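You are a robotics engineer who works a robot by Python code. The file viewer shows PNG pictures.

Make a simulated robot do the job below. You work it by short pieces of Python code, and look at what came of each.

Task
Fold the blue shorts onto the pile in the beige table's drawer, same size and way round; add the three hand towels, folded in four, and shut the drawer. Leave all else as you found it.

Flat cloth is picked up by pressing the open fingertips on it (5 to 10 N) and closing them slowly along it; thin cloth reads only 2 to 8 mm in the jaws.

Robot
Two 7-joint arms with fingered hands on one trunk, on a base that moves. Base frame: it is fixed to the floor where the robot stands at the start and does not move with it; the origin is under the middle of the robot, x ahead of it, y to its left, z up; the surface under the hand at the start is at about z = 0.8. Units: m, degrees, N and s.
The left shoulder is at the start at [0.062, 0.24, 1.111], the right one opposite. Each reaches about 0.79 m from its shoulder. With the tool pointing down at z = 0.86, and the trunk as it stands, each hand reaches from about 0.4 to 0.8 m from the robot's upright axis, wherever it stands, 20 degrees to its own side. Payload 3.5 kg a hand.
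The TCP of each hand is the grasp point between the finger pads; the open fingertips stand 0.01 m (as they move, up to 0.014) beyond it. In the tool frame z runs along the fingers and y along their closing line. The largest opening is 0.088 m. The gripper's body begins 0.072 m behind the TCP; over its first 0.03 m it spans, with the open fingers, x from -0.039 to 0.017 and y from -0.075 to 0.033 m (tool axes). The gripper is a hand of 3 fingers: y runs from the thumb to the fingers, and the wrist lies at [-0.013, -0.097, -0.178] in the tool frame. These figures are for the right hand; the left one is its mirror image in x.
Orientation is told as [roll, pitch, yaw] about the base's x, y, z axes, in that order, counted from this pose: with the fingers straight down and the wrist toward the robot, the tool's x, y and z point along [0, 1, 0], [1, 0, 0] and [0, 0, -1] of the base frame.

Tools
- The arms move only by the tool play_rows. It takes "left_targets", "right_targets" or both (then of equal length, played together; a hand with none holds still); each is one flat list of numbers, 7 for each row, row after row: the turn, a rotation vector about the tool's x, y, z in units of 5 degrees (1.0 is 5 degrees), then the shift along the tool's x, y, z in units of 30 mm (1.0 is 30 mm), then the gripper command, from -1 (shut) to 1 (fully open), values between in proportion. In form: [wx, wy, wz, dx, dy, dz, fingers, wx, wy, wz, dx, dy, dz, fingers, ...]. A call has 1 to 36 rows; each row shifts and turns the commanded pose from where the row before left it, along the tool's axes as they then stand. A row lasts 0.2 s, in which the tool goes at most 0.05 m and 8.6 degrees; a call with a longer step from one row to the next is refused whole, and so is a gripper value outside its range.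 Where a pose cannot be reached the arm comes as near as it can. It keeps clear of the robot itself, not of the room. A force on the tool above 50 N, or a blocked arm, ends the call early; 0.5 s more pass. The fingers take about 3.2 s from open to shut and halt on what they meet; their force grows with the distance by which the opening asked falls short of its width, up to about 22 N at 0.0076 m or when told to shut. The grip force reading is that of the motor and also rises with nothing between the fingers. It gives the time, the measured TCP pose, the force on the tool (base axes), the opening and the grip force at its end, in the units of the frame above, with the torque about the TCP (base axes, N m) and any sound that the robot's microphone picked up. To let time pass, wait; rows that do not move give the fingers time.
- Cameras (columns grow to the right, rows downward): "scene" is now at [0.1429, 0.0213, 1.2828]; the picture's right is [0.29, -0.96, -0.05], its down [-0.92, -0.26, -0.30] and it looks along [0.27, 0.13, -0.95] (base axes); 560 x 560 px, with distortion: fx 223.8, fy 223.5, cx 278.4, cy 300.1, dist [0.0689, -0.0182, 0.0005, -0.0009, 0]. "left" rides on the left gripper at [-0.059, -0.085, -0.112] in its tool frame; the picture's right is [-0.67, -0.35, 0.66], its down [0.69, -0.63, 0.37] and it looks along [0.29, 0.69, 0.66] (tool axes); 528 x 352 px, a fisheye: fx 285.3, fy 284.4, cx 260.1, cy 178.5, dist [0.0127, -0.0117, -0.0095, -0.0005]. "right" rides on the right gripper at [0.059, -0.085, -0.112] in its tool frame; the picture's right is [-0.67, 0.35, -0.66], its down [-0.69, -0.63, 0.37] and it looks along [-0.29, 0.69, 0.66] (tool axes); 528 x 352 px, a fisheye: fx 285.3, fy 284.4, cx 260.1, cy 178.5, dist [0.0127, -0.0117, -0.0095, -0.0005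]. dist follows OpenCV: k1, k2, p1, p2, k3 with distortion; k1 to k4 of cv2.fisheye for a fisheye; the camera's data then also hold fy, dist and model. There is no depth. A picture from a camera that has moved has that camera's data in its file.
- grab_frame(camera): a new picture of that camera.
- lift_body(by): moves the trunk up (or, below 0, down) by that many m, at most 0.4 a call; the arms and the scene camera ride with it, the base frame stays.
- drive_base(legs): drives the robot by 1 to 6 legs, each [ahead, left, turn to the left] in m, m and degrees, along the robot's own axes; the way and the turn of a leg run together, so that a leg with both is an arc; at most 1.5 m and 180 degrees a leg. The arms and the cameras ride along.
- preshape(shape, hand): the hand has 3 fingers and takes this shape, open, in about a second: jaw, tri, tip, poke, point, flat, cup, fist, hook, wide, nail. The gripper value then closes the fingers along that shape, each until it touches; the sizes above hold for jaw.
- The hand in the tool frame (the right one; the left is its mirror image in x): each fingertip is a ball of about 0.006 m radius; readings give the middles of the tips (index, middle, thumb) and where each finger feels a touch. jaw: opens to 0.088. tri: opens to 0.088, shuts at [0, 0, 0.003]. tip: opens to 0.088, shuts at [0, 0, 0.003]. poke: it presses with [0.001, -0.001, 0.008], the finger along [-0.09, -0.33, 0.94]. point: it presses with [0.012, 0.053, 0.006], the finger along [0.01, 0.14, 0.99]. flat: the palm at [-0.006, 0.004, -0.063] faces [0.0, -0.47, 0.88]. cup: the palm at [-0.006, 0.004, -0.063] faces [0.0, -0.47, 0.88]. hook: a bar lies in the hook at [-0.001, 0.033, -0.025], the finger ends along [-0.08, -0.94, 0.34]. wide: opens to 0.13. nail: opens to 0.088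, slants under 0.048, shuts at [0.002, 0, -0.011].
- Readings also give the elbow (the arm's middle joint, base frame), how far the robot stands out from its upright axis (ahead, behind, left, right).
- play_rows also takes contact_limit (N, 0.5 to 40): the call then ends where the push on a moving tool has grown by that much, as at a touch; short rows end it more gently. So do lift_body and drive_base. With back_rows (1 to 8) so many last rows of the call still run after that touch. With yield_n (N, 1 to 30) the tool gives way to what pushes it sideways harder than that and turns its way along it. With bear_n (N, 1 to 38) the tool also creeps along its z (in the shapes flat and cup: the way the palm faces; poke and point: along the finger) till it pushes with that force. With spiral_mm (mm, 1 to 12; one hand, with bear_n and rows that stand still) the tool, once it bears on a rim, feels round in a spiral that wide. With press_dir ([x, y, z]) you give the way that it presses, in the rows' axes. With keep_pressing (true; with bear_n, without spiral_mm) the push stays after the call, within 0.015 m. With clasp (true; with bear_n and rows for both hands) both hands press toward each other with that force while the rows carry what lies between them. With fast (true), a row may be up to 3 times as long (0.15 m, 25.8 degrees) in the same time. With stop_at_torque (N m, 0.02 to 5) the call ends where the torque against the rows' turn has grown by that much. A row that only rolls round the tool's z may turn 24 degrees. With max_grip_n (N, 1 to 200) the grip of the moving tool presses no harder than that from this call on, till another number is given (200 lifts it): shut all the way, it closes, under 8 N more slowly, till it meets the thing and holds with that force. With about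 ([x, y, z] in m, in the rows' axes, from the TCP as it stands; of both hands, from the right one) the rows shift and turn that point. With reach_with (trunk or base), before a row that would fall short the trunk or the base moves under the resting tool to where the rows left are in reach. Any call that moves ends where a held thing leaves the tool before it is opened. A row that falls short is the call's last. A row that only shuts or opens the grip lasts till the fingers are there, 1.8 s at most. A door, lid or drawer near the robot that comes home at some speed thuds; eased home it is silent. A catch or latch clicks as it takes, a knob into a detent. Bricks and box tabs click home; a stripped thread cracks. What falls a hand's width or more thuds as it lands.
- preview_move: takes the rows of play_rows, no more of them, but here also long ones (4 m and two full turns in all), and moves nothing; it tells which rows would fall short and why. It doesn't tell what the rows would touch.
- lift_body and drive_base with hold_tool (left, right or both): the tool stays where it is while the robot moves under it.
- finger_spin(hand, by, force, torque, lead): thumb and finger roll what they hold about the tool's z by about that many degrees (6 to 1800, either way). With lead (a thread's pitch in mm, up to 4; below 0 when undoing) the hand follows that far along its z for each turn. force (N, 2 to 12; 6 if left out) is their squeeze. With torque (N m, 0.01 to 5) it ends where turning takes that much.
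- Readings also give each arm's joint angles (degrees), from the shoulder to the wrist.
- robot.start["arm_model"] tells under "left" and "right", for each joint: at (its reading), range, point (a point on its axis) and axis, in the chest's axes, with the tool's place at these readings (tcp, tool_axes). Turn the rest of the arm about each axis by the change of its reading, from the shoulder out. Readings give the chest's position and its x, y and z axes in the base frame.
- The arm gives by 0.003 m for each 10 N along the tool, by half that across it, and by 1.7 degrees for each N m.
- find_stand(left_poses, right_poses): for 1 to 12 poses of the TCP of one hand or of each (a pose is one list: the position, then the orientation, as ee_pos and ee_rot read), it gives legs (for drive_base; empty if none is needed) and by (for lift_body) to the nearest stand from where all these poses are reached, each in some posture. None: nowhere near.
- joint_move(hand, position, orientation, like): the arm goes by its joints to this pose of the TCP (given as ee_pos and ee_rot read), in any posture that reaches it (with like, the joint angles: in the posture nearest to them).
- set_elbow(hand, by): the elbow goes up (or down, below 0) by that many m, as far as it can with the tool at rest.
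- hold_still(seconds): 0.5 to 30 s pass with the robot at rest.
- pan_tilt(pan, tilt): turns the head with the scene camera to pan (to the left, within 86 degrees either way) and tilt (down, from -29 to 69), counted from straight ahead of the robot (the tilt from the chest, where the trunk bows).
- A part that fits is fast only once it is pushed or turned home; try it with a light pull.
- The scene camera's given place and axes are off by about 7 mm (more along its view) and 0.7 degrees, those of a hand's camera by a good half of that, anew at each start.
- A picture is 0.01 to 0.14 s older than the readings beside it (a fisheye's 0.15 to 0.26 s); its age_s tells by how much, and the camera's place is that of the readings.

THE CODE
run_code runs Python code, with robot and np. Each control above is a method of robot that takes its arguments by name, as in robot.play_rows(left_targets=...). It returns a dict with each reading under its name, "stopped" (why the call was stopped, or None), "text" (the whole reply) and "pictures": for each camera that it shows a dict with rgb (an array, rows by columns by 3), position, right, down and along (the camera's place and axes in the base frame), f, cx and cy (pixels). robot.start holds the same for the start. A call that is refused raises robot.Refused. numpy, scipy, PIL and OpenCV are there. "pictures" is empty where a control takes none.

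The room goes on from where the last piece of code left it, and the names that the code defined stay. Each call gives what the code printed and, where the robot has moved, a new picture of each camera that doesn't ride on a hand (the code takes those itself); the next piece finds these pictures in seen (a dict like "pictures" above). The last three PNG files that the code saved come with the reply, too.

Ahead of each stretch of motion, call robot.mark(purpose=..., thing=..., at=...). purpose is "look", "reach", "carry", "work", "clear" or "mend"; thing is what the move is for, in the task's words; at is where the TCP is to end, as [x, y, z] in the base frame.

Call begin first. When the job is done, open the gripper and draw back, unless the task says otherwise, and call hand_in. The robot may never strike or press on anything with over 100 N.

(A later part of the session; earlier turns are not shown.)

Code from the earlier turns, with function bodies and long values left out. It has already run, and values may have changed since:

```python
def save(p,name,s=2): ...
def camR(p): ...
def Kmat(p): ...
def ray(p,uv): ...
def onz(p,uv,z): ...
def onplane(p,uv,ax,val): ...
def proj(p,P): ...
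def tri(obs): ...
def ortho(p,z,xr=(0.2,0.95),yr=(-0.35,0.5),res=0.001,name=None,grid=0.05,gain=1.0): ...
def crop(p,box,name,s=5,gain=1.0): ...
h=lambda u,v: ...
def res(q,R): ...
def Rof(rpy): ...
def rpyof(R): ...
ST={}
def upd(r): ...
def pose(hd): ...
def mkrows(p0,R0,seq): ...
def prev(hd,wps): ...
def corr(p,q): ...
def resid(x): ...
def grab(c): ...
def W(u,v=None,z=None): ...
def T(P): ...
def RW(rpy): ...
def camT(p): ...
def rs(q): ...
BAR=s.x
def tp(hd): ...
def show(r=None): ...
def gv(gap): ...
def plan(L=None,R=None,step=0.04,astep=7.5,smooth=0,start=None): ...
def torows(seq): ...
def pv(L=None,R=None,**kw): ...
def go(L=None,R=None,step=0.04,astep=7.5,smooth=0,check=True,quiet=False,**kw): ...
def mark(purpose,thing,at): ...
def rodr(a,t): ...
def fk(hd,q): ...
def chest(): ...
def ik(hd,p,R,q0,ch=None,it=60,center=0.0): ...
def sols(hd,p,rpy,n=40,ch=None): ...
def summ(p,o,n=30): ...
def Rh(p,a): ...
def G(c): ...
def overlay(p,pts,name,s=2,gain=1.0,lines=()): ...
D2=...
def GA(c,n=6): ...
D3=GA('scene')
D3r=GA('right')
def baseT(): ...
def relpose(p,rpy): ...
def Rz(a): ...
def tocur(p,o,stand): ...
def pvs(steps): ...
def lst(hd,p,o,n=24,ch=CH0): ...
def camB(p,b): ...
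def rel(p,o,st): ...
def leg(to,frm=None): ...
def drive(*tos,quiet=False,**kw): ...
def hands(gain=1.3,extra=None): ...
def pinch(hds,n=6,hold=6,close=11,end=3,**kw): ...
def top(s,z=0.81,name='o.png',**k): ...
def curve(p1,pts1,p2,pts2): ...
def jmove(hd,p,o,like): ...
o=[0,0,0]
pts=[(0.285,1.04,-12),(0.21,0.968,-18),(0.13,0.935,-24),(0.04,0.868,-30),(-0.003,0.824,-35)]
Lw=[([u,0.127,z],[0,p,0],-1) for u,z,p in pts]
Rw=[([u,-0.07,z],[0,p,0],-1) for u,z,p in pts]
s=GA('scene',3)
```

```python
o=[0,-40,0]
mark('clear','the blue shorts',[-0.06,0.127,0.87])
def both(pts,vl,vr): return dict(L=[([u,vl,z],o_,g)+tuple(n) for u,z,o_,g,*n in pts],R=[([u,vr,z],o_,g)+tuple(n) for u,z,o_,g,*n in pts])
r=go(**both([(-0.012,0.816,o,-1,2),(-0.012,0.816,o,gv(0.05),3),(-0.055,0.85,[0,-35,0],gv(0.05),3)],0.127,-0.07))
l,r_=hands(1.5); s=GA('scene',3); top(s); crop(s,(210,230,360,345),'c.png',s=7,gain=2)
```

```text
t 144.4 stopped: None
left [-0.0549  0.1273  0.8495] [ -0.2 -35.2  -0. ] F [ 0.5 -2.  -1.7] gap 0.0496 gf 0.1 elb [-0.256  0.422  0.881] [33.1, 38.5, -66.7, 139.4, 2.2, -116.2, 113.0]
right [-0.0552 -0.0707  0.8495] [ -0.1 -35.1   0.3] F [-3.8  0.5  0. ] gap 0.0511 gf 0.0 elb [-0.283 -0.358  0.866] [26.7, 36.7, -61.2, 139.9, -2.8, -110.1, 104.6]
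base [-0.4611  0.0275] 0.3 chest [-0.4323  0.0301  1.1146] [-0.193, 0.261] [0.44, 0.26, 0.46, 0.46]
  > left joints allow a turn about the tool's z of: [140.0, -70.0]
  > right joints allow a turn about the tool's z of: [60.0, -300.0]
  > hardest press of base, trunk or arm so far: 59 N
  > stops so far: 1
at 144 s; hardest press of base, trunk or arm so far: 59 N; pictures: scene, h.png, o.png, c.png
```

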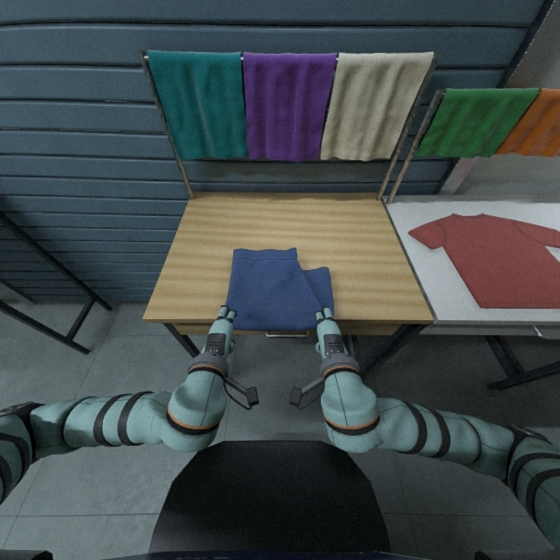

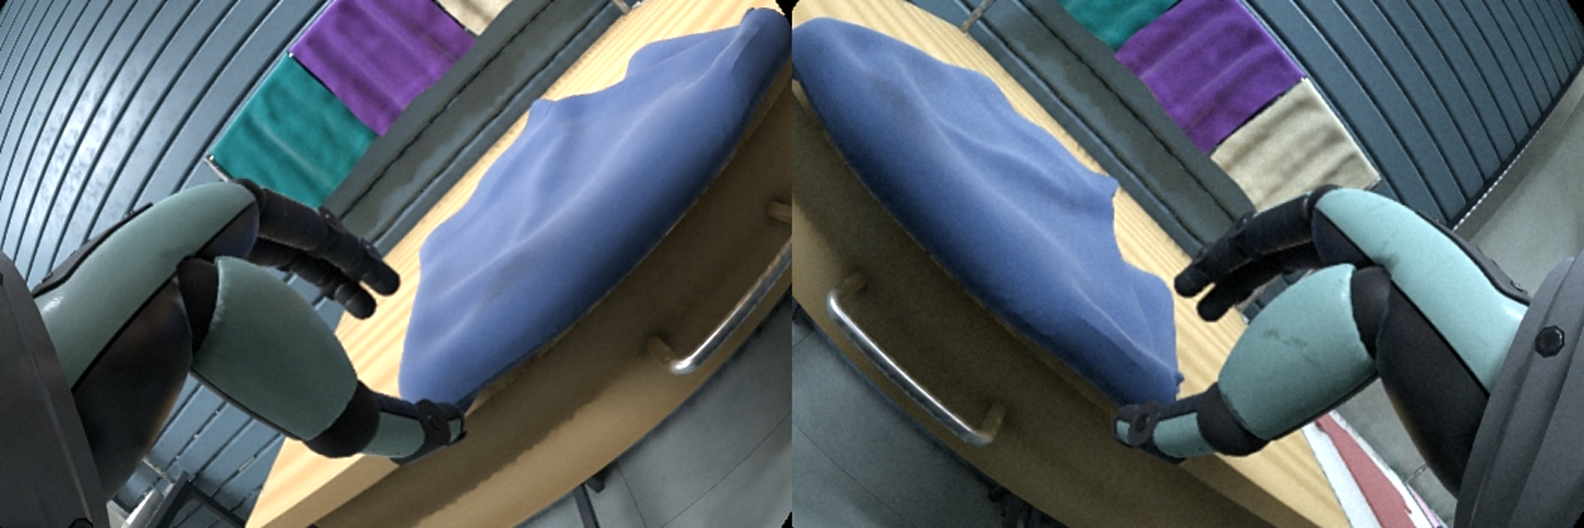

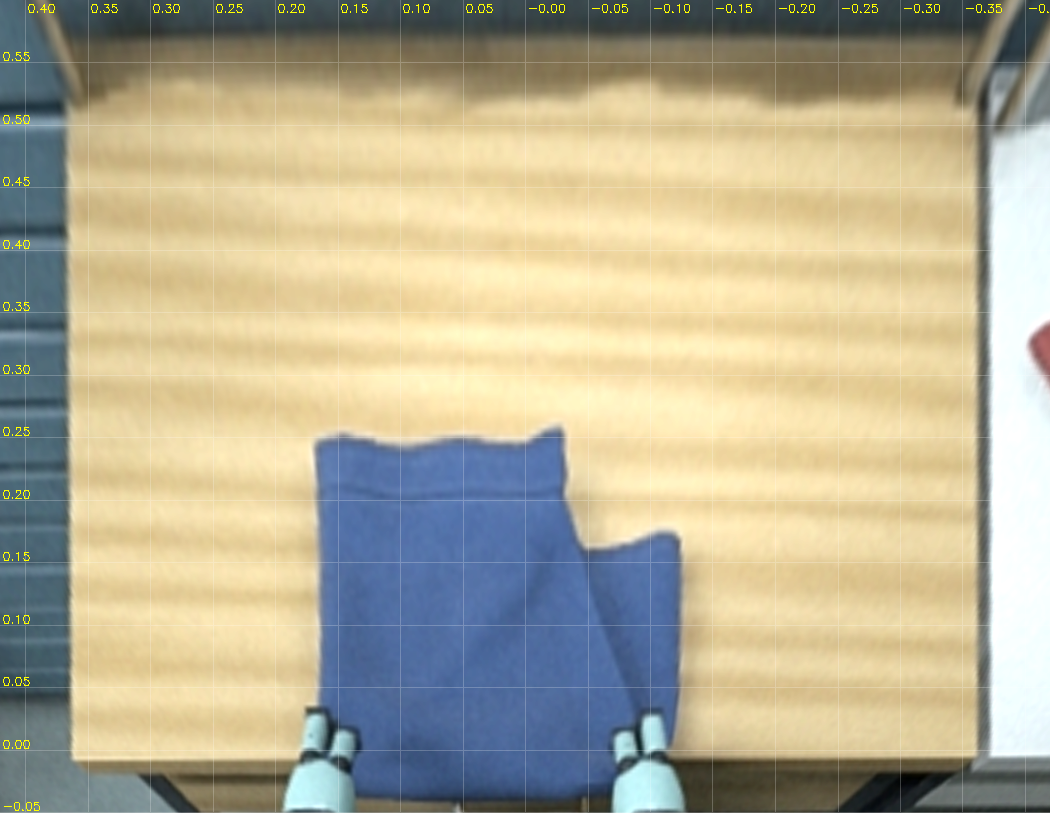

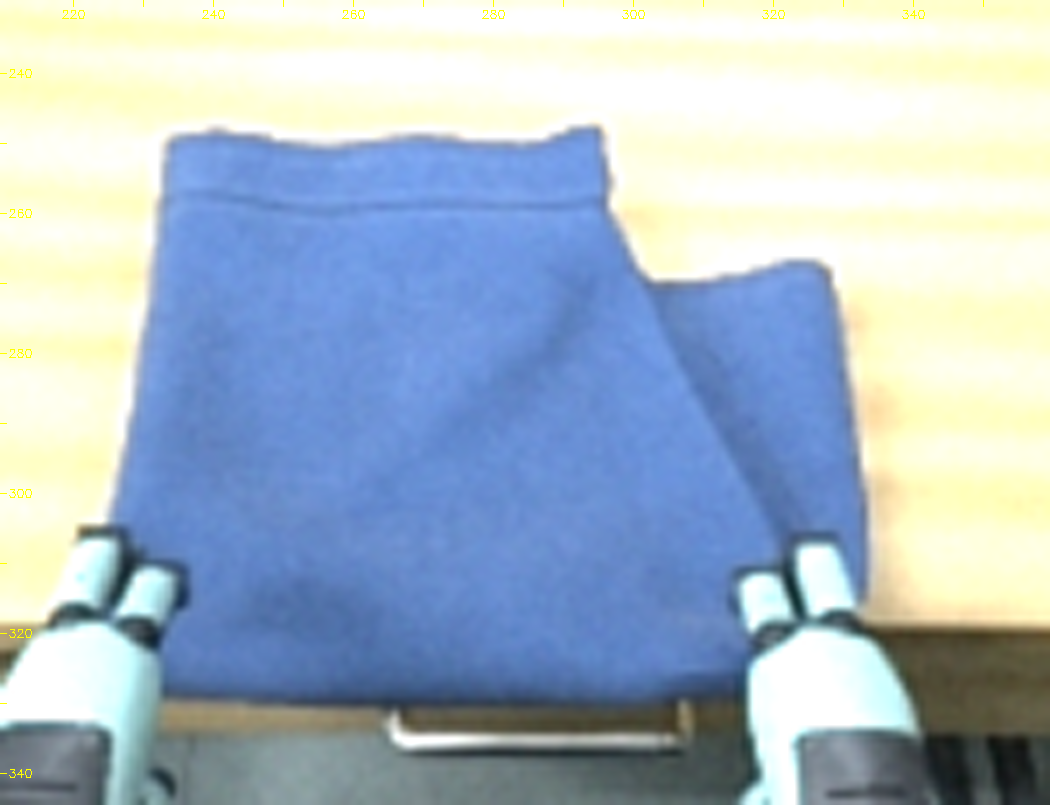

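```python
s4=[-0.60,0.14,0]; OHR=[12,-58,22]
steps=[(s4,None,([-0.10,-0.06,0.745],OHR)),(s4,None,([0.002,-0.022,0.711],OHR)),(s4,None,([-0.2,-0.022,0.711],OHR)),(s4,None,([-0.40,-0.022,0.711],[12,-58,27]))]
print(pvs(steps))
for pit,yw in ((0,0),(0,15),(10,0),(-10,25)):
    st=[(s4,([-0.015,0.127,0.81],[0,-45,0]),([-0.015,-0.07,0.81],[0,-45,0])),(s4,([-0.15,0.127,0.84],[0,-20,-yw/2]),([-0.15,-0.07,0.84],[0,-20,yw/2])),
        (s4,([-0.255,0.13,0.80],[0,pit,-yw]),([-0.27,-0.067,0.80],[0,pit,yw])),(s4,([-0.255,0.13,0.73],[0,pit,-yw]),([-0.27,-0.067,0.73],[0,pit,yw]))]
    print(pit,yw,pvs(st))
```

```text
every row is in reach
0 0 right hand would fall short: row 3, 4 (row 3: joint 4 at its end (1 is at the shoulder); short by 0.07 m and 11.0 degrees; another posture of the arm reaches the last pose; with reach_with the robot looks for a place from which the rows are in reach)
0 15 right hand would fall short: row 3 (row 3: joint 4 at its end (1 is at the shoulder); short by 0.059 m and 10.0 degrees; another posture of the arm reaches the last pose; with reach_with the robot looks for a place from which the rows are in reach)
10 0 right hand would fall short: row 3 (row 3: joint 4 at its end (1 is at the shoulder); short by 0.047 m and 12.0 degrees; another posture of the arm reaches the last pose; with reach_with the robot looks for a place from which the rows are in reach)
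-10 25 right hand would fall short: row 3 (row 3: joint 4 at its end (1 is at the shoulder); short by 0.05 m and 6.0 degrees; another posture of the arm reaches the last pose; with reach_with the robot looks for a place from which the rows are in reach)
at 144 s; hardest press of base, trunk or arm so far: 59 N; pictures: scene
```

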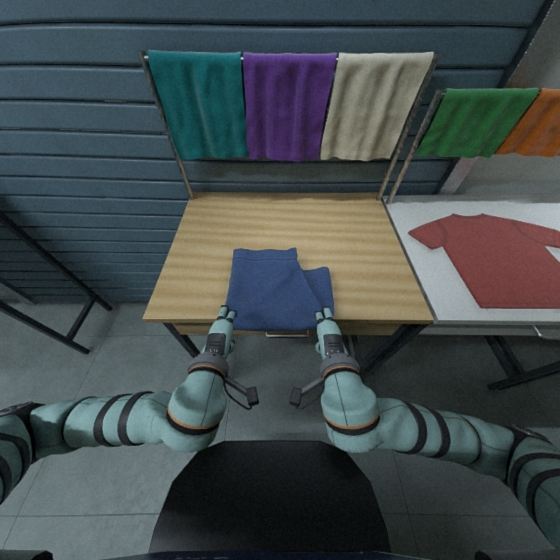

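```python
mark('reach',"the beige table's drawer",[-0.19,0.04,0.85])
r=drive([-0.50,0.14,0],s4)
s=G('scene'); overlay(s,[],'s.png',gain=1.4)
```

```text
[[-0.0386, 0.1126, -0.3], [-0.1, 0.0, 0.0]] dt 2.6
t 147.0 stopped: None
left [-0.1925  0.2387  0.8485] [  0.1 -34.7  -0.4] F [-0.8 -1.8 -0.2] gap 0.0496 gf 0.1 elb [-0.393  0.532  0.881] [33.0, 38.2, -66.3, 139.3, 2.9, -116.4, 112.6]
right [-0.1936  0.0411  0.8492] [ -0.1 -35.1   0. ] F [-3.8 -1.3 -0.2] gap 0.0511 gf 0.1 elb [-0.423 -0.245  0.866] [26.7, 36.7, -61.2, 139.8, -2.8, -110.0, 104.6]
base [-0.5983  0.1462] -0.1 chest [-0.5706  0.1437  1.1146] [-0.193, 0.261] [0.44, 0.26, 0.45, 0.46]
  > hardest press of base, trunk or arm so far: 59 N
  > stops so far: 1
at 147 s; hardest press of base, trunk or arm so far: 59 N; pictures: scene, s.png
```

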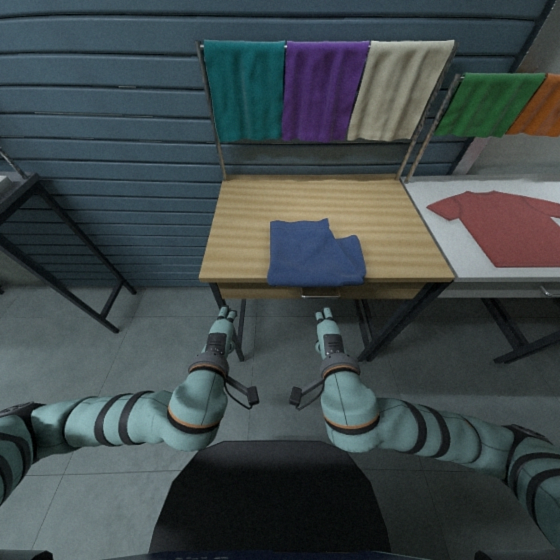

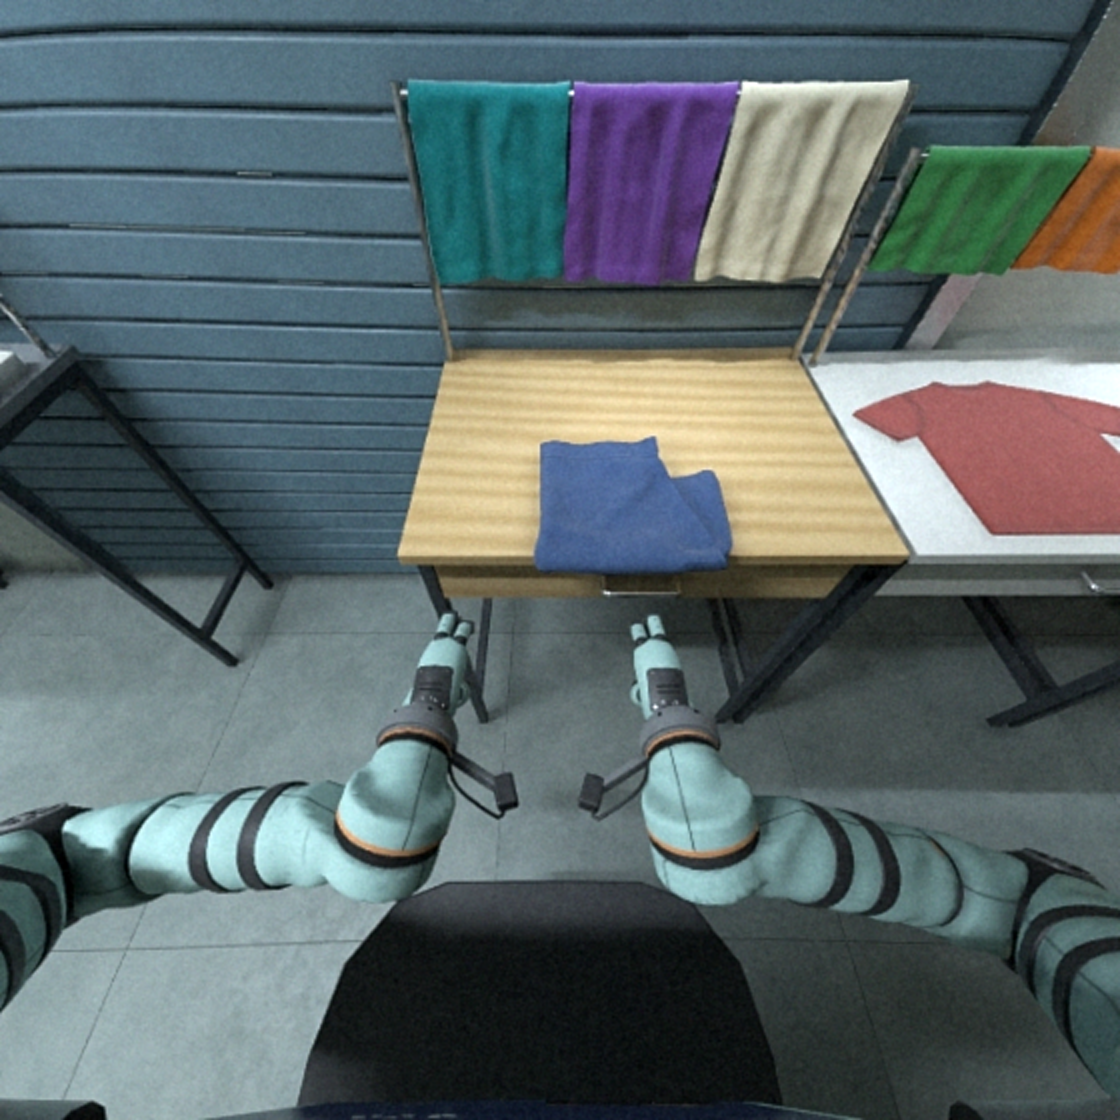

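```python
mark('reach',"the beige table's drawer handle",[0.002,-0.02,0.711])
r=go(R=[([-0.11,-0.03,0.765],[6,-48,14],gv(0.04)),([-0.05,-0.045,0.732],OHR,None)],smooth=1)
r_=G('right'); overlay(r_,[[BAR[0],v,0.7155] for v in(-0.04,-0.02,0,0.02,0.04)],'r.png',gain=1.5)
```

```text
t 149.6 stopped: None
left [-0.1925  0.2385  0.8488] [  0.1 -34.7  -0.4] F [ 0.9 -1.9  0.1] gap 0.0496 gf 0.1 elb [-0.393  0.532  0.881] [33.0, 38.2, -66.4, 139.3, 2.7, -116.4, 112.6]
right [-0.05   -0.0448  0.7321] [ 12.3 -58.3  21.8] F [-5.3 -1.  -1.4] gap 0.0392 gf 0.1 elb [-0.492 -0.181  0.82 ] [11.8, 17.4, -5.0, 79.7, -51.3, 36.0, 55.6]
base [-0.5982  0.1461] -0.1 chest [-0.5702  0.1435  1.1148] [-0.193, 0.261] [0.58, 0.26, 0.45, 0.38]
  > right joints allow a turn about the tool's z of: [110.0, -210.0]
  > hardest press of base, trunk or arm so far: 59 N
  > stops so far: 1
at 150 s; hardest press of base, trunk or arm so far: 59 N; pictures: scene, r.png
```

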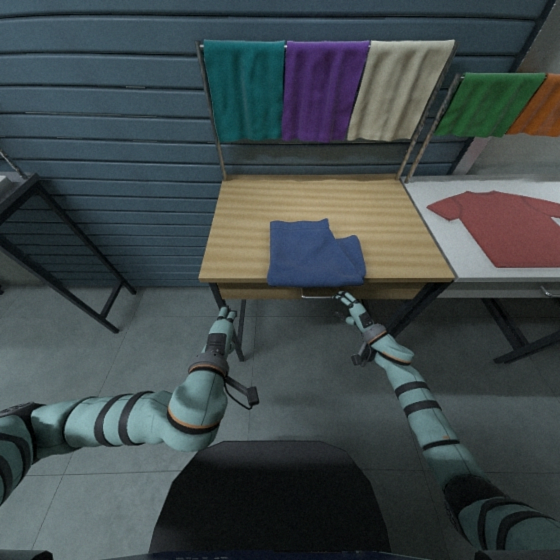

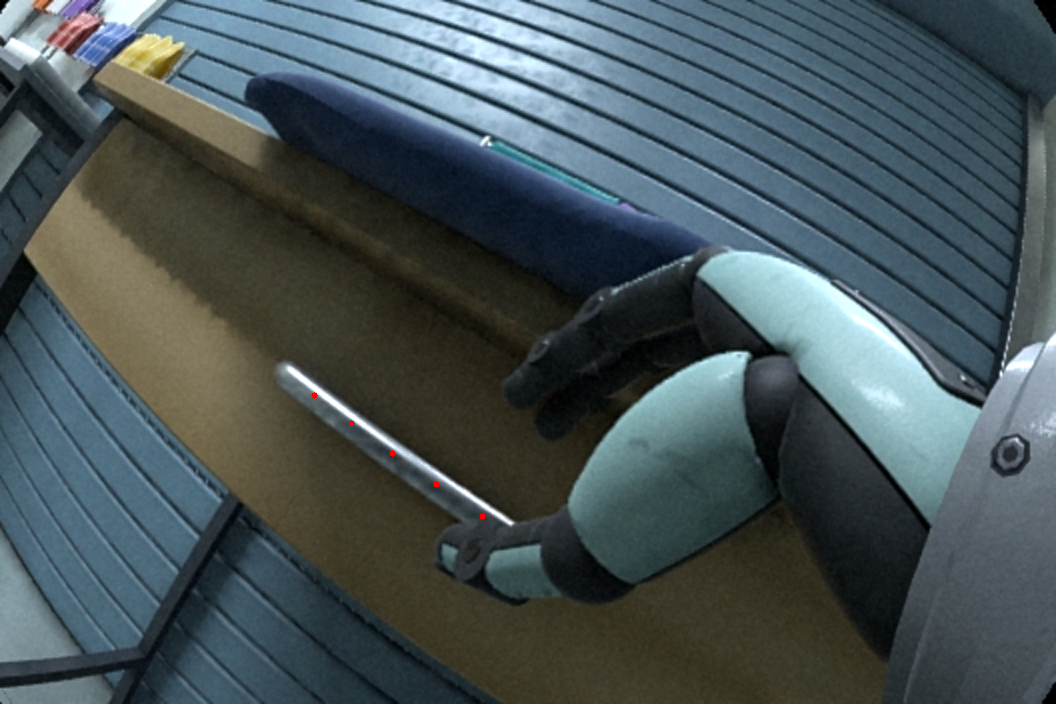

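```python
r=go(R=[([0.002,-0.02,0.7105],OHR,None,4),(None,None,-1,1),(None,None,-1,1)])
if ST['right_grip_force']>15:
    p,Q=tp('right')
    mark('work',"the beige table's drawer",[-0.28,-0.02,0.71])
    r=go(R=[([-0.018,p[1],0.7095],None,-1,3),([-0.26,p[1],0.7095],None,-1,10),([-0.28,p[1],0.7095],None,-1,2)])
s=G('scene'); overlay(s,[],'s.png',gain=1.4)
```

```text
t 152.8 stopped: None
left [-0.1922  0.2388  0.8486] [  0.1 -34.7  -0.4] F [ 1.  -2.2 -0.5] gap 0.0496 gf 0.2 elb [-0.393  0.532  0.881] [32.9, 38.2, -66.4, 139.4, 2.7, -116.5, 112.6]
right [ 0.0028 -0.0196  0.7099] [ 12.2 -57.6  21.8] F [-2.1 -0.  -0.6] gap 0.0 gf 22.2 elb [-0.431 -0.151  0.827] [23.1, 12.9, -3.9, 62.6, -50.6, 39.9, 47.9]
base [-0.5981  0.1463] -0.1 chest [-0.5693  0.1437  1.1147] [-0.193, 0.261] [0.62, 0.26, 0.45, 0.35]
  > left_mean force: [0.29, -1.56, -1.16]
  > right_mean force: [-2.39, 0.67, 0.78]
  > right_touch: [[0.0049, 0.0023, -0.0045], -, [0.0015, -0.006, -0.008]]
  > right joints allow a turn about the tool's z of: [90.0, -220.0]
  > hardest press of base, trunk or arm so far: 59 N
  > stops so far: 1
t 156.3 stopped: None
left [-0.1926  0.2386  0.849 ] [  0.1 -34.7  -0.4] F [ 0.5 -1.3 -1.3] gap 0.0496 gf 0.2 elb [-0.393  0.532  0.881] [33.0, 38.2, -66.3, 139.3, 2.9, -116.4, 112.6]
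right [-0.2796 -0.0199  0.7091] [ 12.5 -57.6  21.7] F [ 0.6 -1.4 -3.1] gap 0.0 gf 21.6 elb [-0.696 -0.151  0.858] [-26.1, 12.4, -8.4, 104.2, -50.8, 45.7, 37.8]
base [-0.5982  0.1462] -0.1 chest [-0.5709  0.1436  1.1147] [-0.193, 0.261] [0.44, 0.26, 0.45, 0.35]
  > right_touch: [[0.0069, 0.0043, -0.009], -, [0.0019, -0.0063, -0.0076]]
  > right joints allow a turn about the tool's z of: [60.0, -160.0]
  > hardest press of base, trunk or arm so far: 59 N
  > stops so far: 1
at 156 s; hardest press of base, trunk or arm so far: 59 N; pictures: scene, s.png
```

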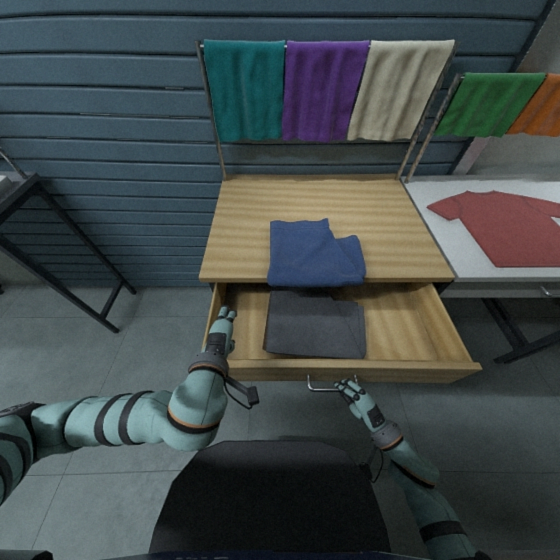

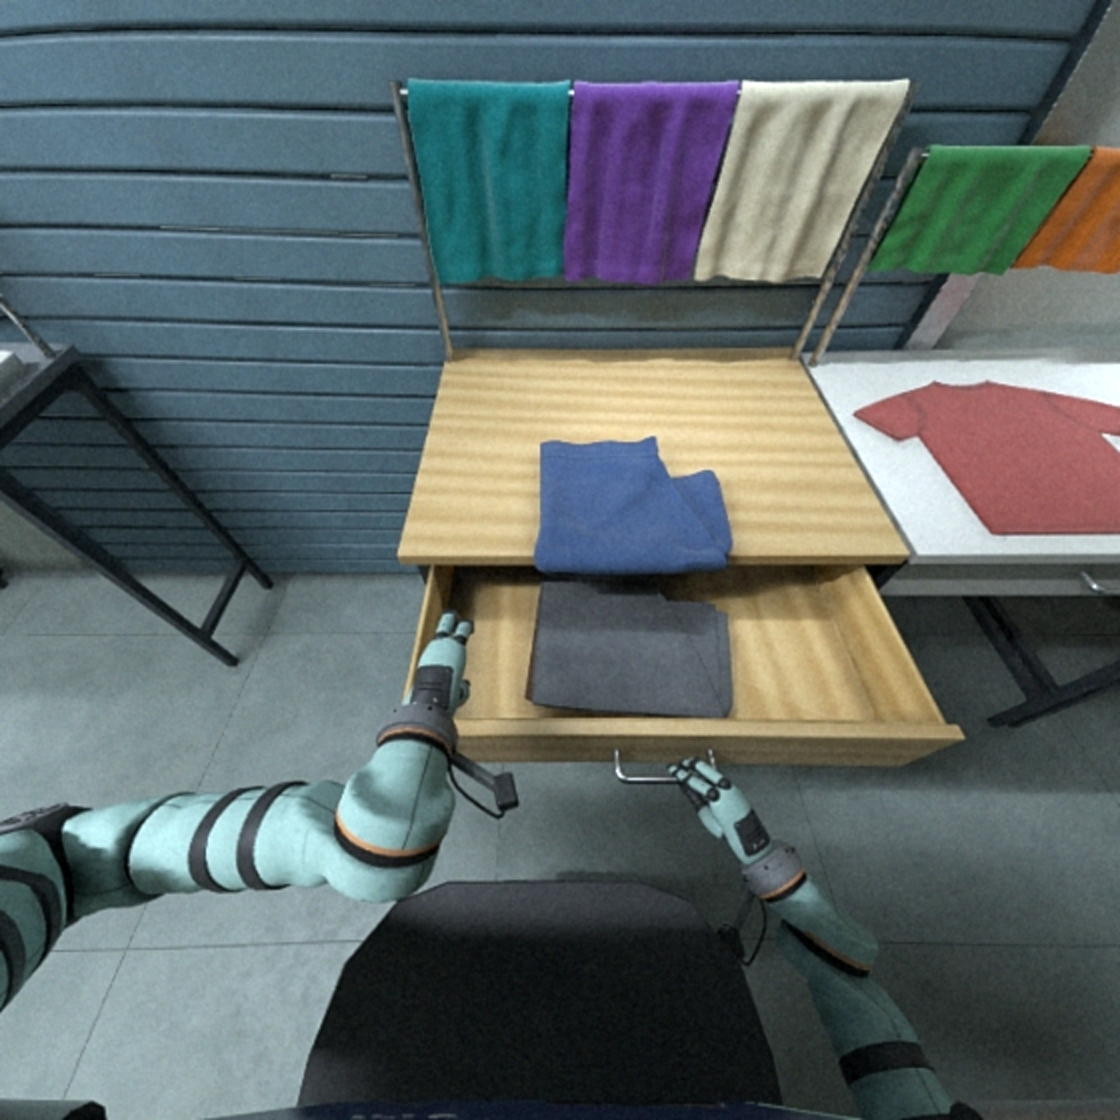

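```python
r=upd(robot.set_elbow(hand='right',by=0.03)); show(r)
p,Q=tp('right')
print(pv(R=[([-0.33,p[1],0.7095],[12,-58,24],-1),([-0.40,p[1],0.7095],[12,-58,27],-1)],step=0.015))
```

```text
t 157.7 stopped: None
left [-0.1927  0.2386  0.8486] [  0.1 -34.7  -0.4] F [-0.1 -2.9 -0.8] gap 0.0496 gf 0.0 elb [-0.393  0.532  0.881] [33.0, 38.2, -66.3, 139.3, 2.9, -116.4, 112.6]
right [-0.2794 -0.0199  0.7091] [ 12.6 -57.7  21.4] F [-0.3 -1.6  0.8] gap 0.0 gf 21.8 elb [-0.642 -0.268  0.884] [-16.8, 38.2, -33.2, 104.8, 11.9, 40.4, -9.4]
base [-0.5982  0.1462] -0.1 chest [-0.5708  0.1436  1.1144] [-0.193, 0.261] [0.44, 0.26, 0.45, 0.49]
  > right_touch: [[0.0074, 0.0042, -0.0083], -, [0.0008, -0.0061, -0.0085]]
  > hardest press of base, trunk or arm so far: 59 N
  > stops so far: 1
9 rows; every row is in reach
at 158 s; hardest press of base, trunk or arm so far: 59 N; pictures: scene
```

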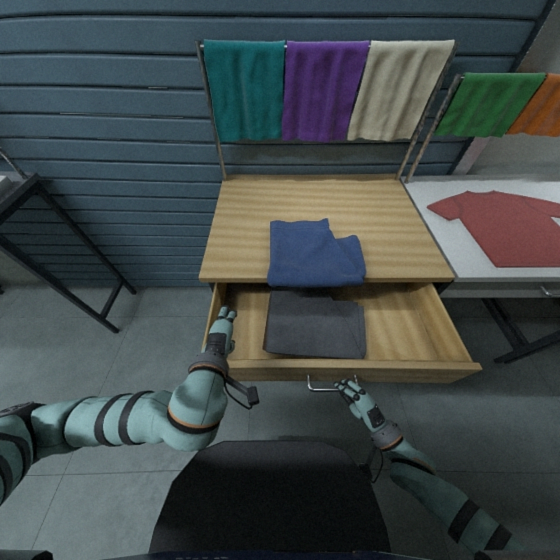

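```python
mark('work',"the beige table's drawer",[-0.385,-0.02,0.71])
r=go(R=[([-0.33,p[1],0.7095],[12,-58,23],-1),([-0.385,p[1],0.7095],[12,-58,25],-1)],step=0.015,contact_limit=10)
s=GA('scene',4); overlay(s,[],'s.png',gain=1.4); D4=s
ortho(s,0.69,xr=(-0.42,0.13),yr=(-0.4,0.4),res=0.0007,name='o.png',gain=1.6);
```

```text
t 162.0 stopped: stopped in row 7 (right hand): the force on the tool changed by as much as was asked; the commanded pose now lies on the row's line, as far along as the tool got
left [-0.1928  0.2382  0.8488] [  0.1 -34.7  -0.5] F [ 0.4 -1.3 -0.6] gap 0.0496 gf 0.1 elb [-0.393  0.532  0.881] [33.0, 38.2, -66.3, 139.3, 2.9, -116.4, 112.6]
right [-0.3611 -0.0201  0.7093] [ 12.4 -58.3  23.4] F [-0.1  1.  -3.4] gap 0.0 gf 22.3 elb [-0.687 -0.274  0.915] [-26.7, 40.9, -35.9, 106.6, 4.5, 51.1, -14.3]
base [-0.5983  0.1462] -0.1 chest [-0.5712  0.1433  1.1144] [-0.193, 0.261] [0.44, 0.26, 0.45, 0.5]
  > right_touch: [[0.0067, 0.0036, -0.0097], -, [0.0003, -0.0055, -0.0075]]
  > right joints allow a turn about the tool's z of: [80.0, -110.0]
  > hardest press of base, trunk or arm so far: 59 N
  > stops so far: 1
  > stopped in row 7 (right hand): the force on the tool changed by as much as was asked; the commanded pose now lies on the row's line, as far along as the tool got
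at 162 s; hardest press of base, trunk or arm so far: 59 N; pictures: scene, s.png, o.png
```

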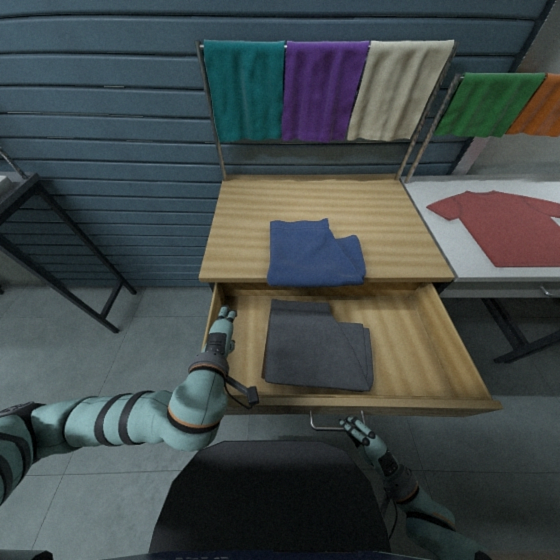

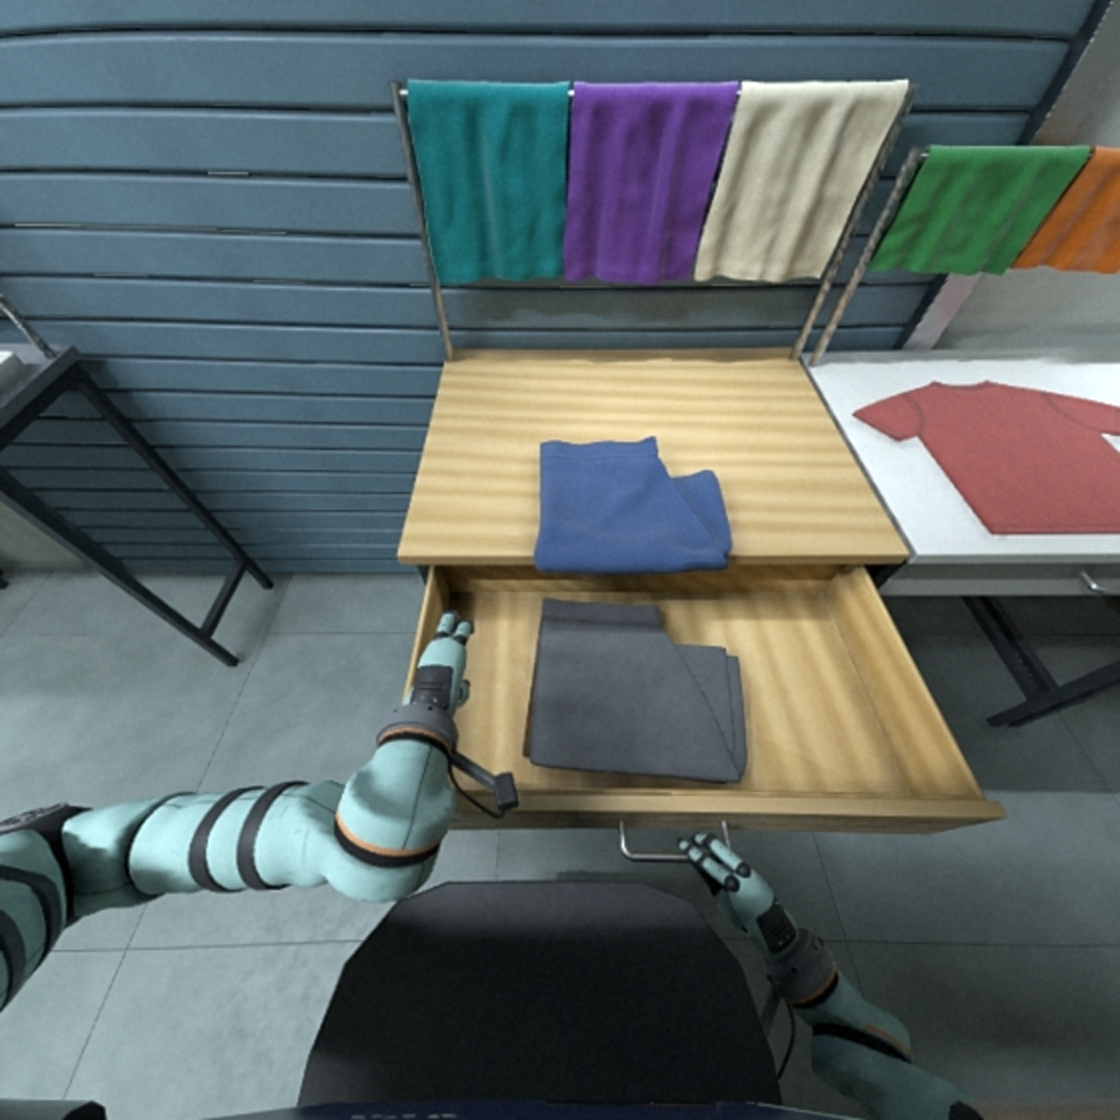

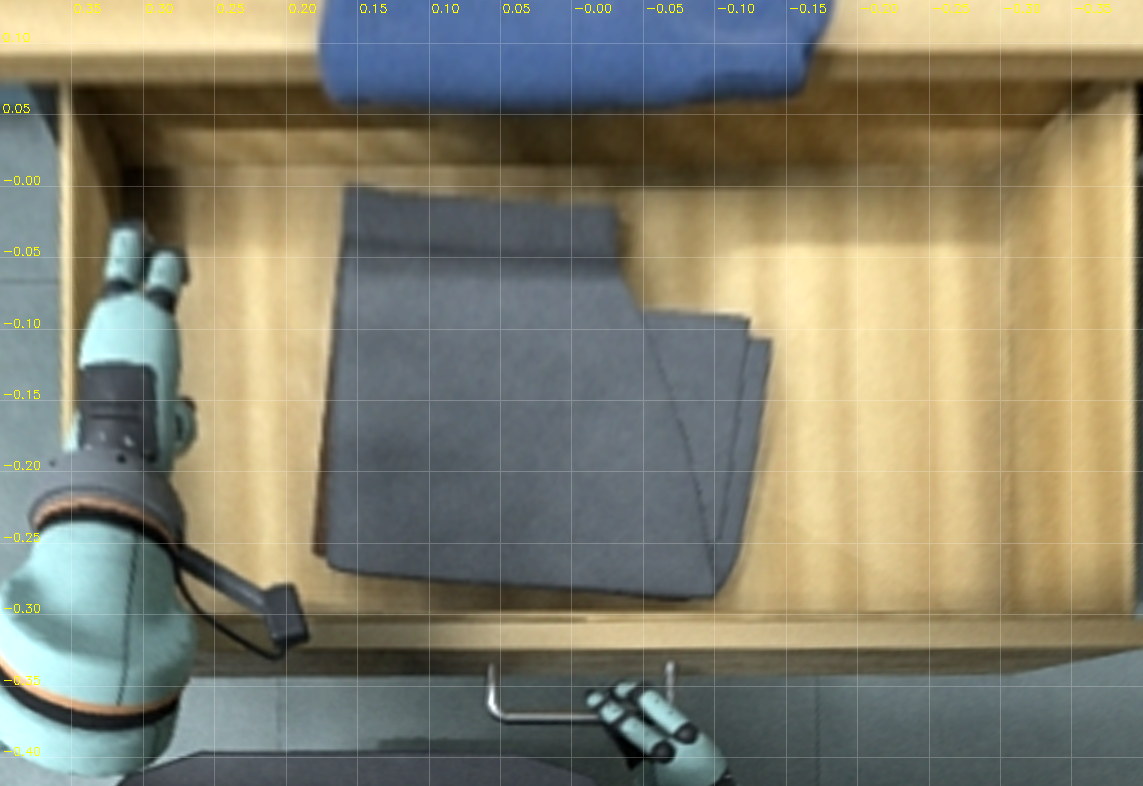

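```python
OPEN=0.3645
def shift(p,du): o=dict(p); o['position']=p['position']+[du,0,0]; return o
D3s=shift(D3,-(OPEN-0.300)); D3rs=shift(D3r,-(OPEN-0.300)); D2s=shift(D2,-(OPEN-0.3215))
print('hem',tri([(D4,h(725,647)),(D3s,(290.3,317.3)),(D3rs,h(115,437))]))
print('hem low',tri([(D4,h(739,657)),(D3s,(295.3,322.3)),(D3rs,h(120,476))]))
print('near right',tri([(D4,h(740,780)),(D3s,(269.5,383))]))
print('near left',tri([(D4,h(531,762)),(D3s,(173.5,357.5))]))
print('waist right',tri([(D4,h(661,607)),(D2s,(263,296))]))
print('waist left',tri([(D4,h(543,599)),(D2s,(205.5,287))]))
crop(D4,(200,275,510,420),'c.png',s=5,gain=1.7)
```

```text
hem (array([-0.0886, -0.1267,  0.6853]), [0.0007, 0.0013, 0.0009])
hem low (array([-0.104 , -0.144 ,  0.6853]), [0.0023, 0.0021, 0.0009])
near right (array([-0.2855, -0.1001,  0.6921]), [0.0012, 0.0012])
near left (array([-0.2639,  0.1696,  0.693 ]), [0.0028, 0.0028])
waist right (array([-0.019 , -0.0336,  0.7004]), [0.0045, 0.0045])
waist left (array([-0.008 ,  0.1581,  0.6986]), [0.0003, 0.0003])
at 162 s; hardest press of base, trunk or arm so far: 59 N; pictures: c.png
```

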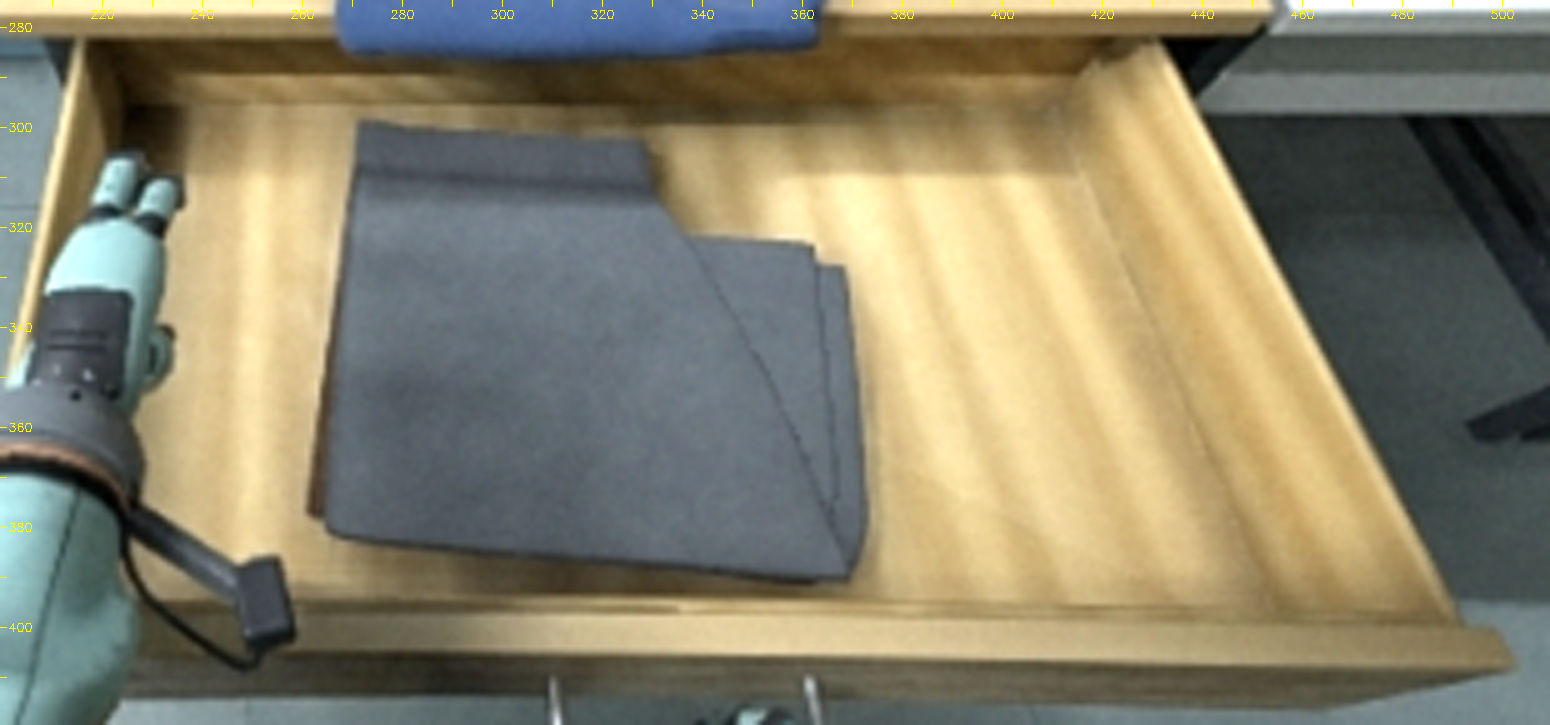

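```python
Rw=[(None,None,gv(0.04),2),([-0.392,-0.04,0.73],[12,-58,25],None,2),([-0.385,-0.10,0.80],[15,-60,28],None),([-0.33,-0.10,0.835],[10,-55,20],None),([-0.17,-0.075,0.84],[0,-45,0],gv(0.055))]
Lw=[None,None,None,([-0.18,0.2,0.85],None,None),([-0.15,0.13,0.84],[0,-45,0],gv(0.055))]
print(pv(L=Lw,R=Rw))
s5=[-0.655,0.146,0]
st=[(baseT(),None,(w[0],w[1])) for w in Rw[1:]]
for u,z,pit in ((-0.012,0.808,-45),(-0.07,0.80,-35),(-0.13,0.745,-22),(-0.20,0.735,-15),(-0.25,0.74,-15),(-0.25,0.82,-15)):
    st.append((s5,([u,0.127,z],[0,pit,0]),([u-0.01,-0.07,z],[0,pit,0])))
print(pvs(st))
```

```text
14 rows; every row is in reach
every row is in reach
at 162 s; hardest press of base, trunk or arm so far: 59 N; pictures: scene
```

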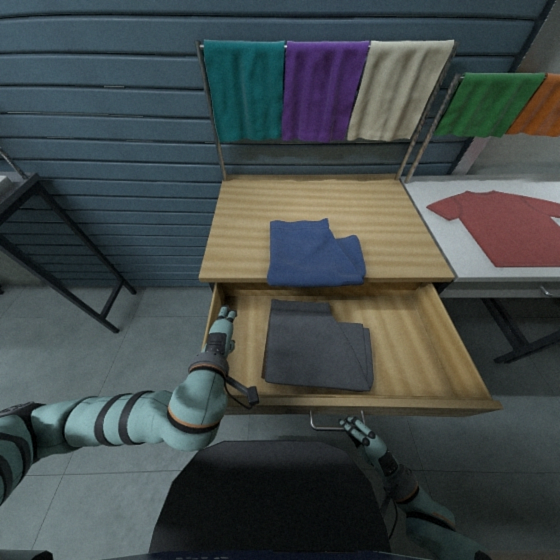

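```python
mark('clear',"the beige table's drawer handle",[-0.38,-0.08,0.77])
r=go(R=[(None,None,gv(0.04),2),([-0.388,-0.037,0.729],[12,-58,25],None,2),([-0.382,-0.07,0.765],[14,-58,28],None,2)])
```

```text
t 165.3 stopped: None
left [-0.1926  0.2381  0.8486] [  0.1 -34.7  -0.5] F [-0.3 -2.4  0.3] gap 0.0496 gf 0.2 elb [-0.393  0.532  0.881] [33.1, 38.2, -66.3, 139.2, 2.9, -116.3, 112.6]
right [-0.3824 -0.0697  0.7649] [ 12.7 -57.7  29.5] F [-5.2  1.3 -3.6] gap 0.0396 gf 0.1 elb [-0.682 -0.333  0.986] [-33.6, 57.2, -30.3, 116.8, 5.7, 54.6, -9.2]
base [-0.5982  0.1462] -0.1 chest [-0.5718  0.143   1.1145] [-0.193, 0.261] [0.44, 0.26, 0.45, 0.56]
  > right joints allow a turn about the tool's z of: [70.0, -130.0]
  > hardest press of base, trunk or arm so far: 59 N
  > stops so far: 1
at 165 s; hardest press of base, trunk or arm so far: 59 N; pictures: scene
```

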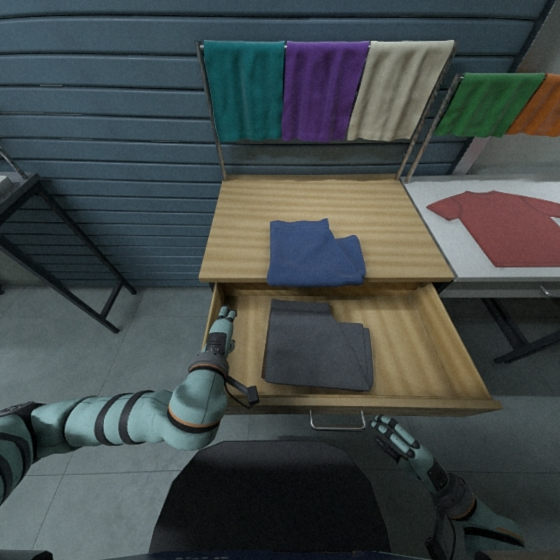

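```python
mark('reach','the folded blue shorts',[-0.06,0.127,0.835])
Rw=[([-0.37,-0.09,0.815],[14,-58,26],None,2),([-0.29,-0.09,0.835],[8,-55,16],None),([-0.15,-0.07,0.845],[0,-45,0],gv(0.055)),([-0.08,-0.07,0.845],None,None)]
Lw=[None,([-0.18,0.2,0.85],None,None),([-0.13,0.13,0.845],[0,-45,0],gv(0.055)),([-0.08,0.127,0.845],None,None)]
r=go(L=Lw,R=Rw,quiet=True)
r=drive([-0.648,0.146,0])
l,r_=hands(1.5); s=GA('scene',3); crop(s,(240,200,400,300),'c.png',s=7,gain=2)
```

```text
[[-0.0498, -0.0003, 0.1]] dt 1.4
t 170.0 stopped: None
left [-0.1326  0.1283  0.8464] [  0.1 -45.1   0.2] F [ 1.  -2.  -2.3] gap 0.0544 gf 0.0 elb [-0.365  0.425  0.893] [50.4, 19.9, -69.2, 105.9, -4.5, -106.2, 116.7]
right [-0.1319 -0.069   0.846 ] [  0.3 -45.   -0.3] F [-3.4 -1.5 -1.4] gap 0.0577 gf 0.0 elb [-0.588 -0.157  0.812] [3.8, 12.7, -9.6, 123.7, -6.8, -42.6, 38.6]
base [-0.646   0.1436] 0.1 chest [-0.6233  0.1434  1.1147] [-0.193, 0.261] [0.55, 0.26, 0.33, 0.36]
  > hardest press of base, trunk or arm so far: 59 N
  > stops so far: 1
at 170 s; hardest press of base, trunk or arm so far: 59 N; pictures: scene, h.png, c.png
```

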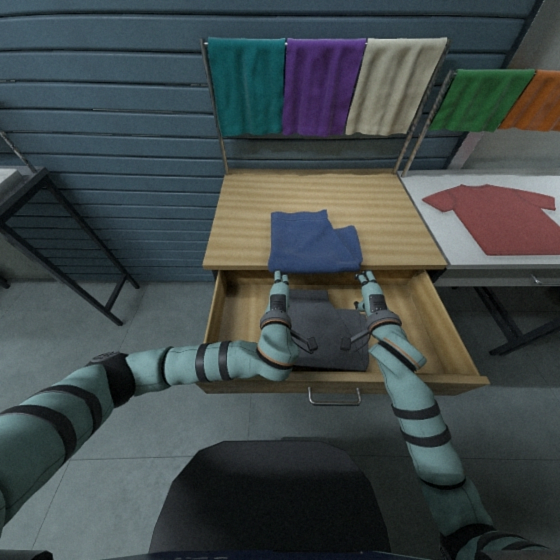

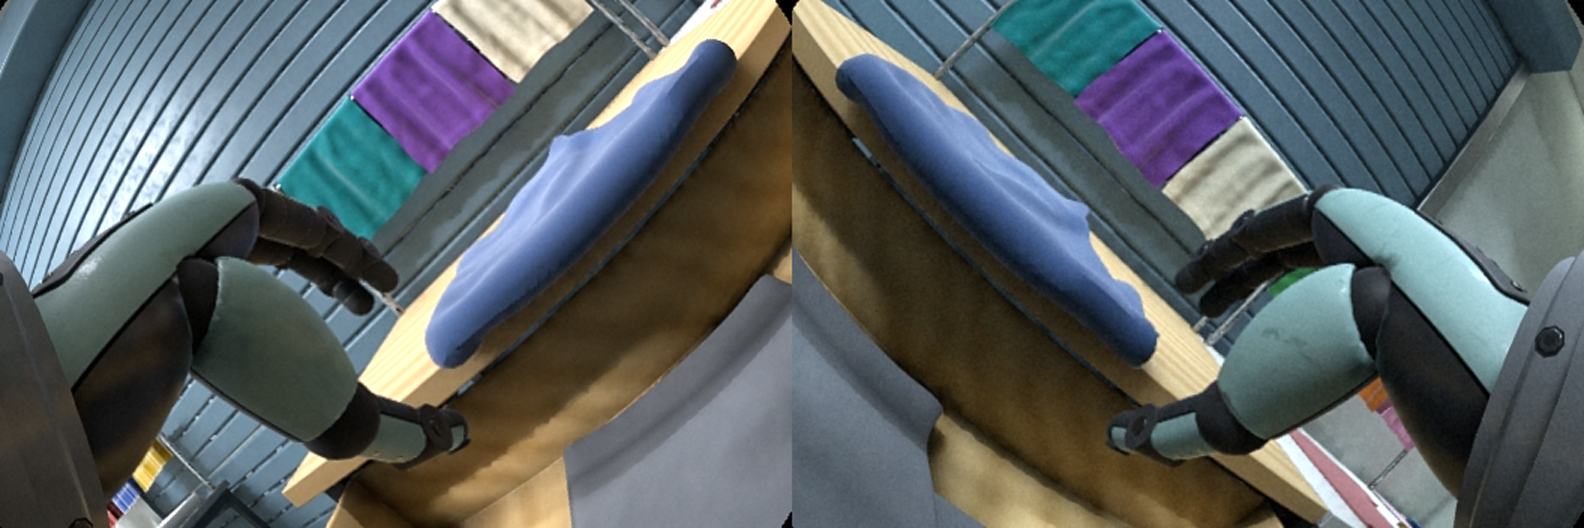

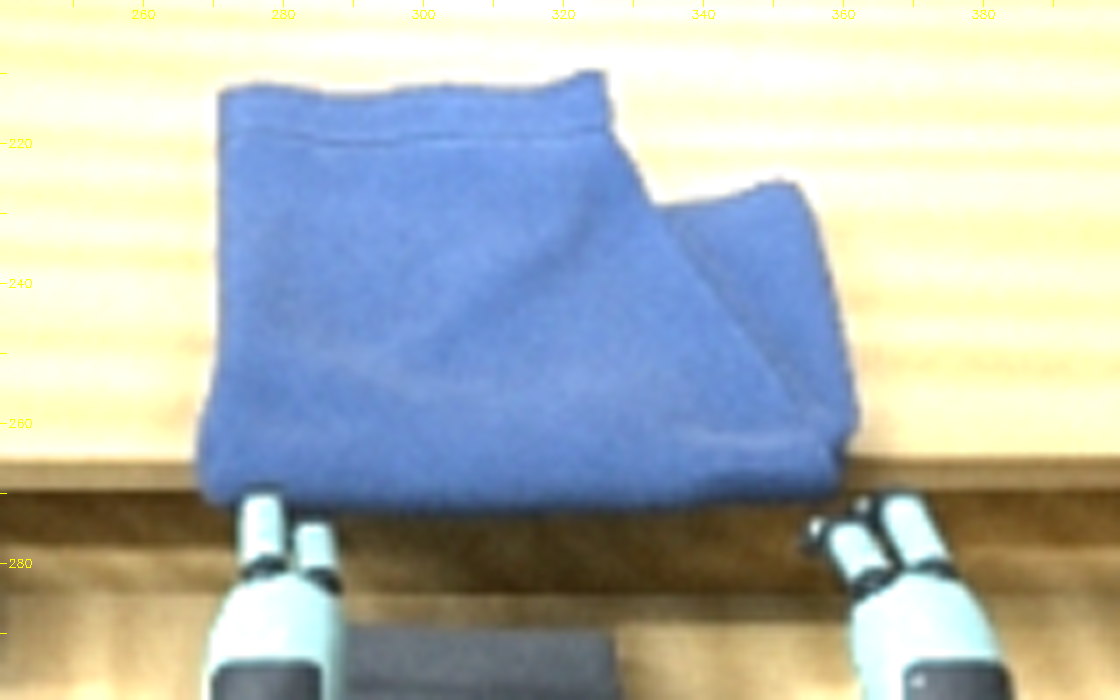

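```python
mark('reach','the folded blue shorts',[-0.009,0.127,0.81])
upd(robot.set_elbow(hand='right',by=0.07))
o=[0,-45,0]
r=go(**both([(-0.065,0.814,o,gv(0.055),3),(-0.009,0.811,o,gv(0.055),4),(-0.009,0.811,o,-1,1),(-0.009,0.811,o,-1,1)],0.127,-0.068))
l,r_=hands(1.5)
```

```text
t 176.0 stopped: None
left [-0.0103  0.127   0.8142] [ -0.  -45.2   0. ] F [ 2.6 -3.3  5.5] gap 0.0 gf 21.7 elb [-0.321  0.395  0.938] [62.8, 17.6, -71.4, 76.8, -6.5, -82.6, 121.5]
right [-0.0096 -0.0672  0.8155] [ -0.  -45.4   0. ] F [-2.9  1.8  8.2] gap 0.0 gf 21.8 elb [-0.44  -0.246  0.883] [31.4, 36.5, -33.3, 95.6, -21.8, -46.8, 89.5]
base [-0.6459  0.1435] 0.1 chest [-0.6214  0.1437  1.1147] [-0.193, 0.261] [0.66, 0.26, 0.32, 0.47]
  > left_mean force: [2.91, -2.92, 5.61]
  > right_mean force: [-2.79, 1.99, 7.32]
  > left joints allow a turn about the tool's z of: [190.0, -70.0]
  > right joints allow a turn about the tool's z of: [90.0, -300.0]
  > hardest press of base, trunk or arm so far: 59 N
  > stops so far: 1
at 176 s; hardest press of base, trunk or arm so far: 59 N; pictures: scene, h.png
```

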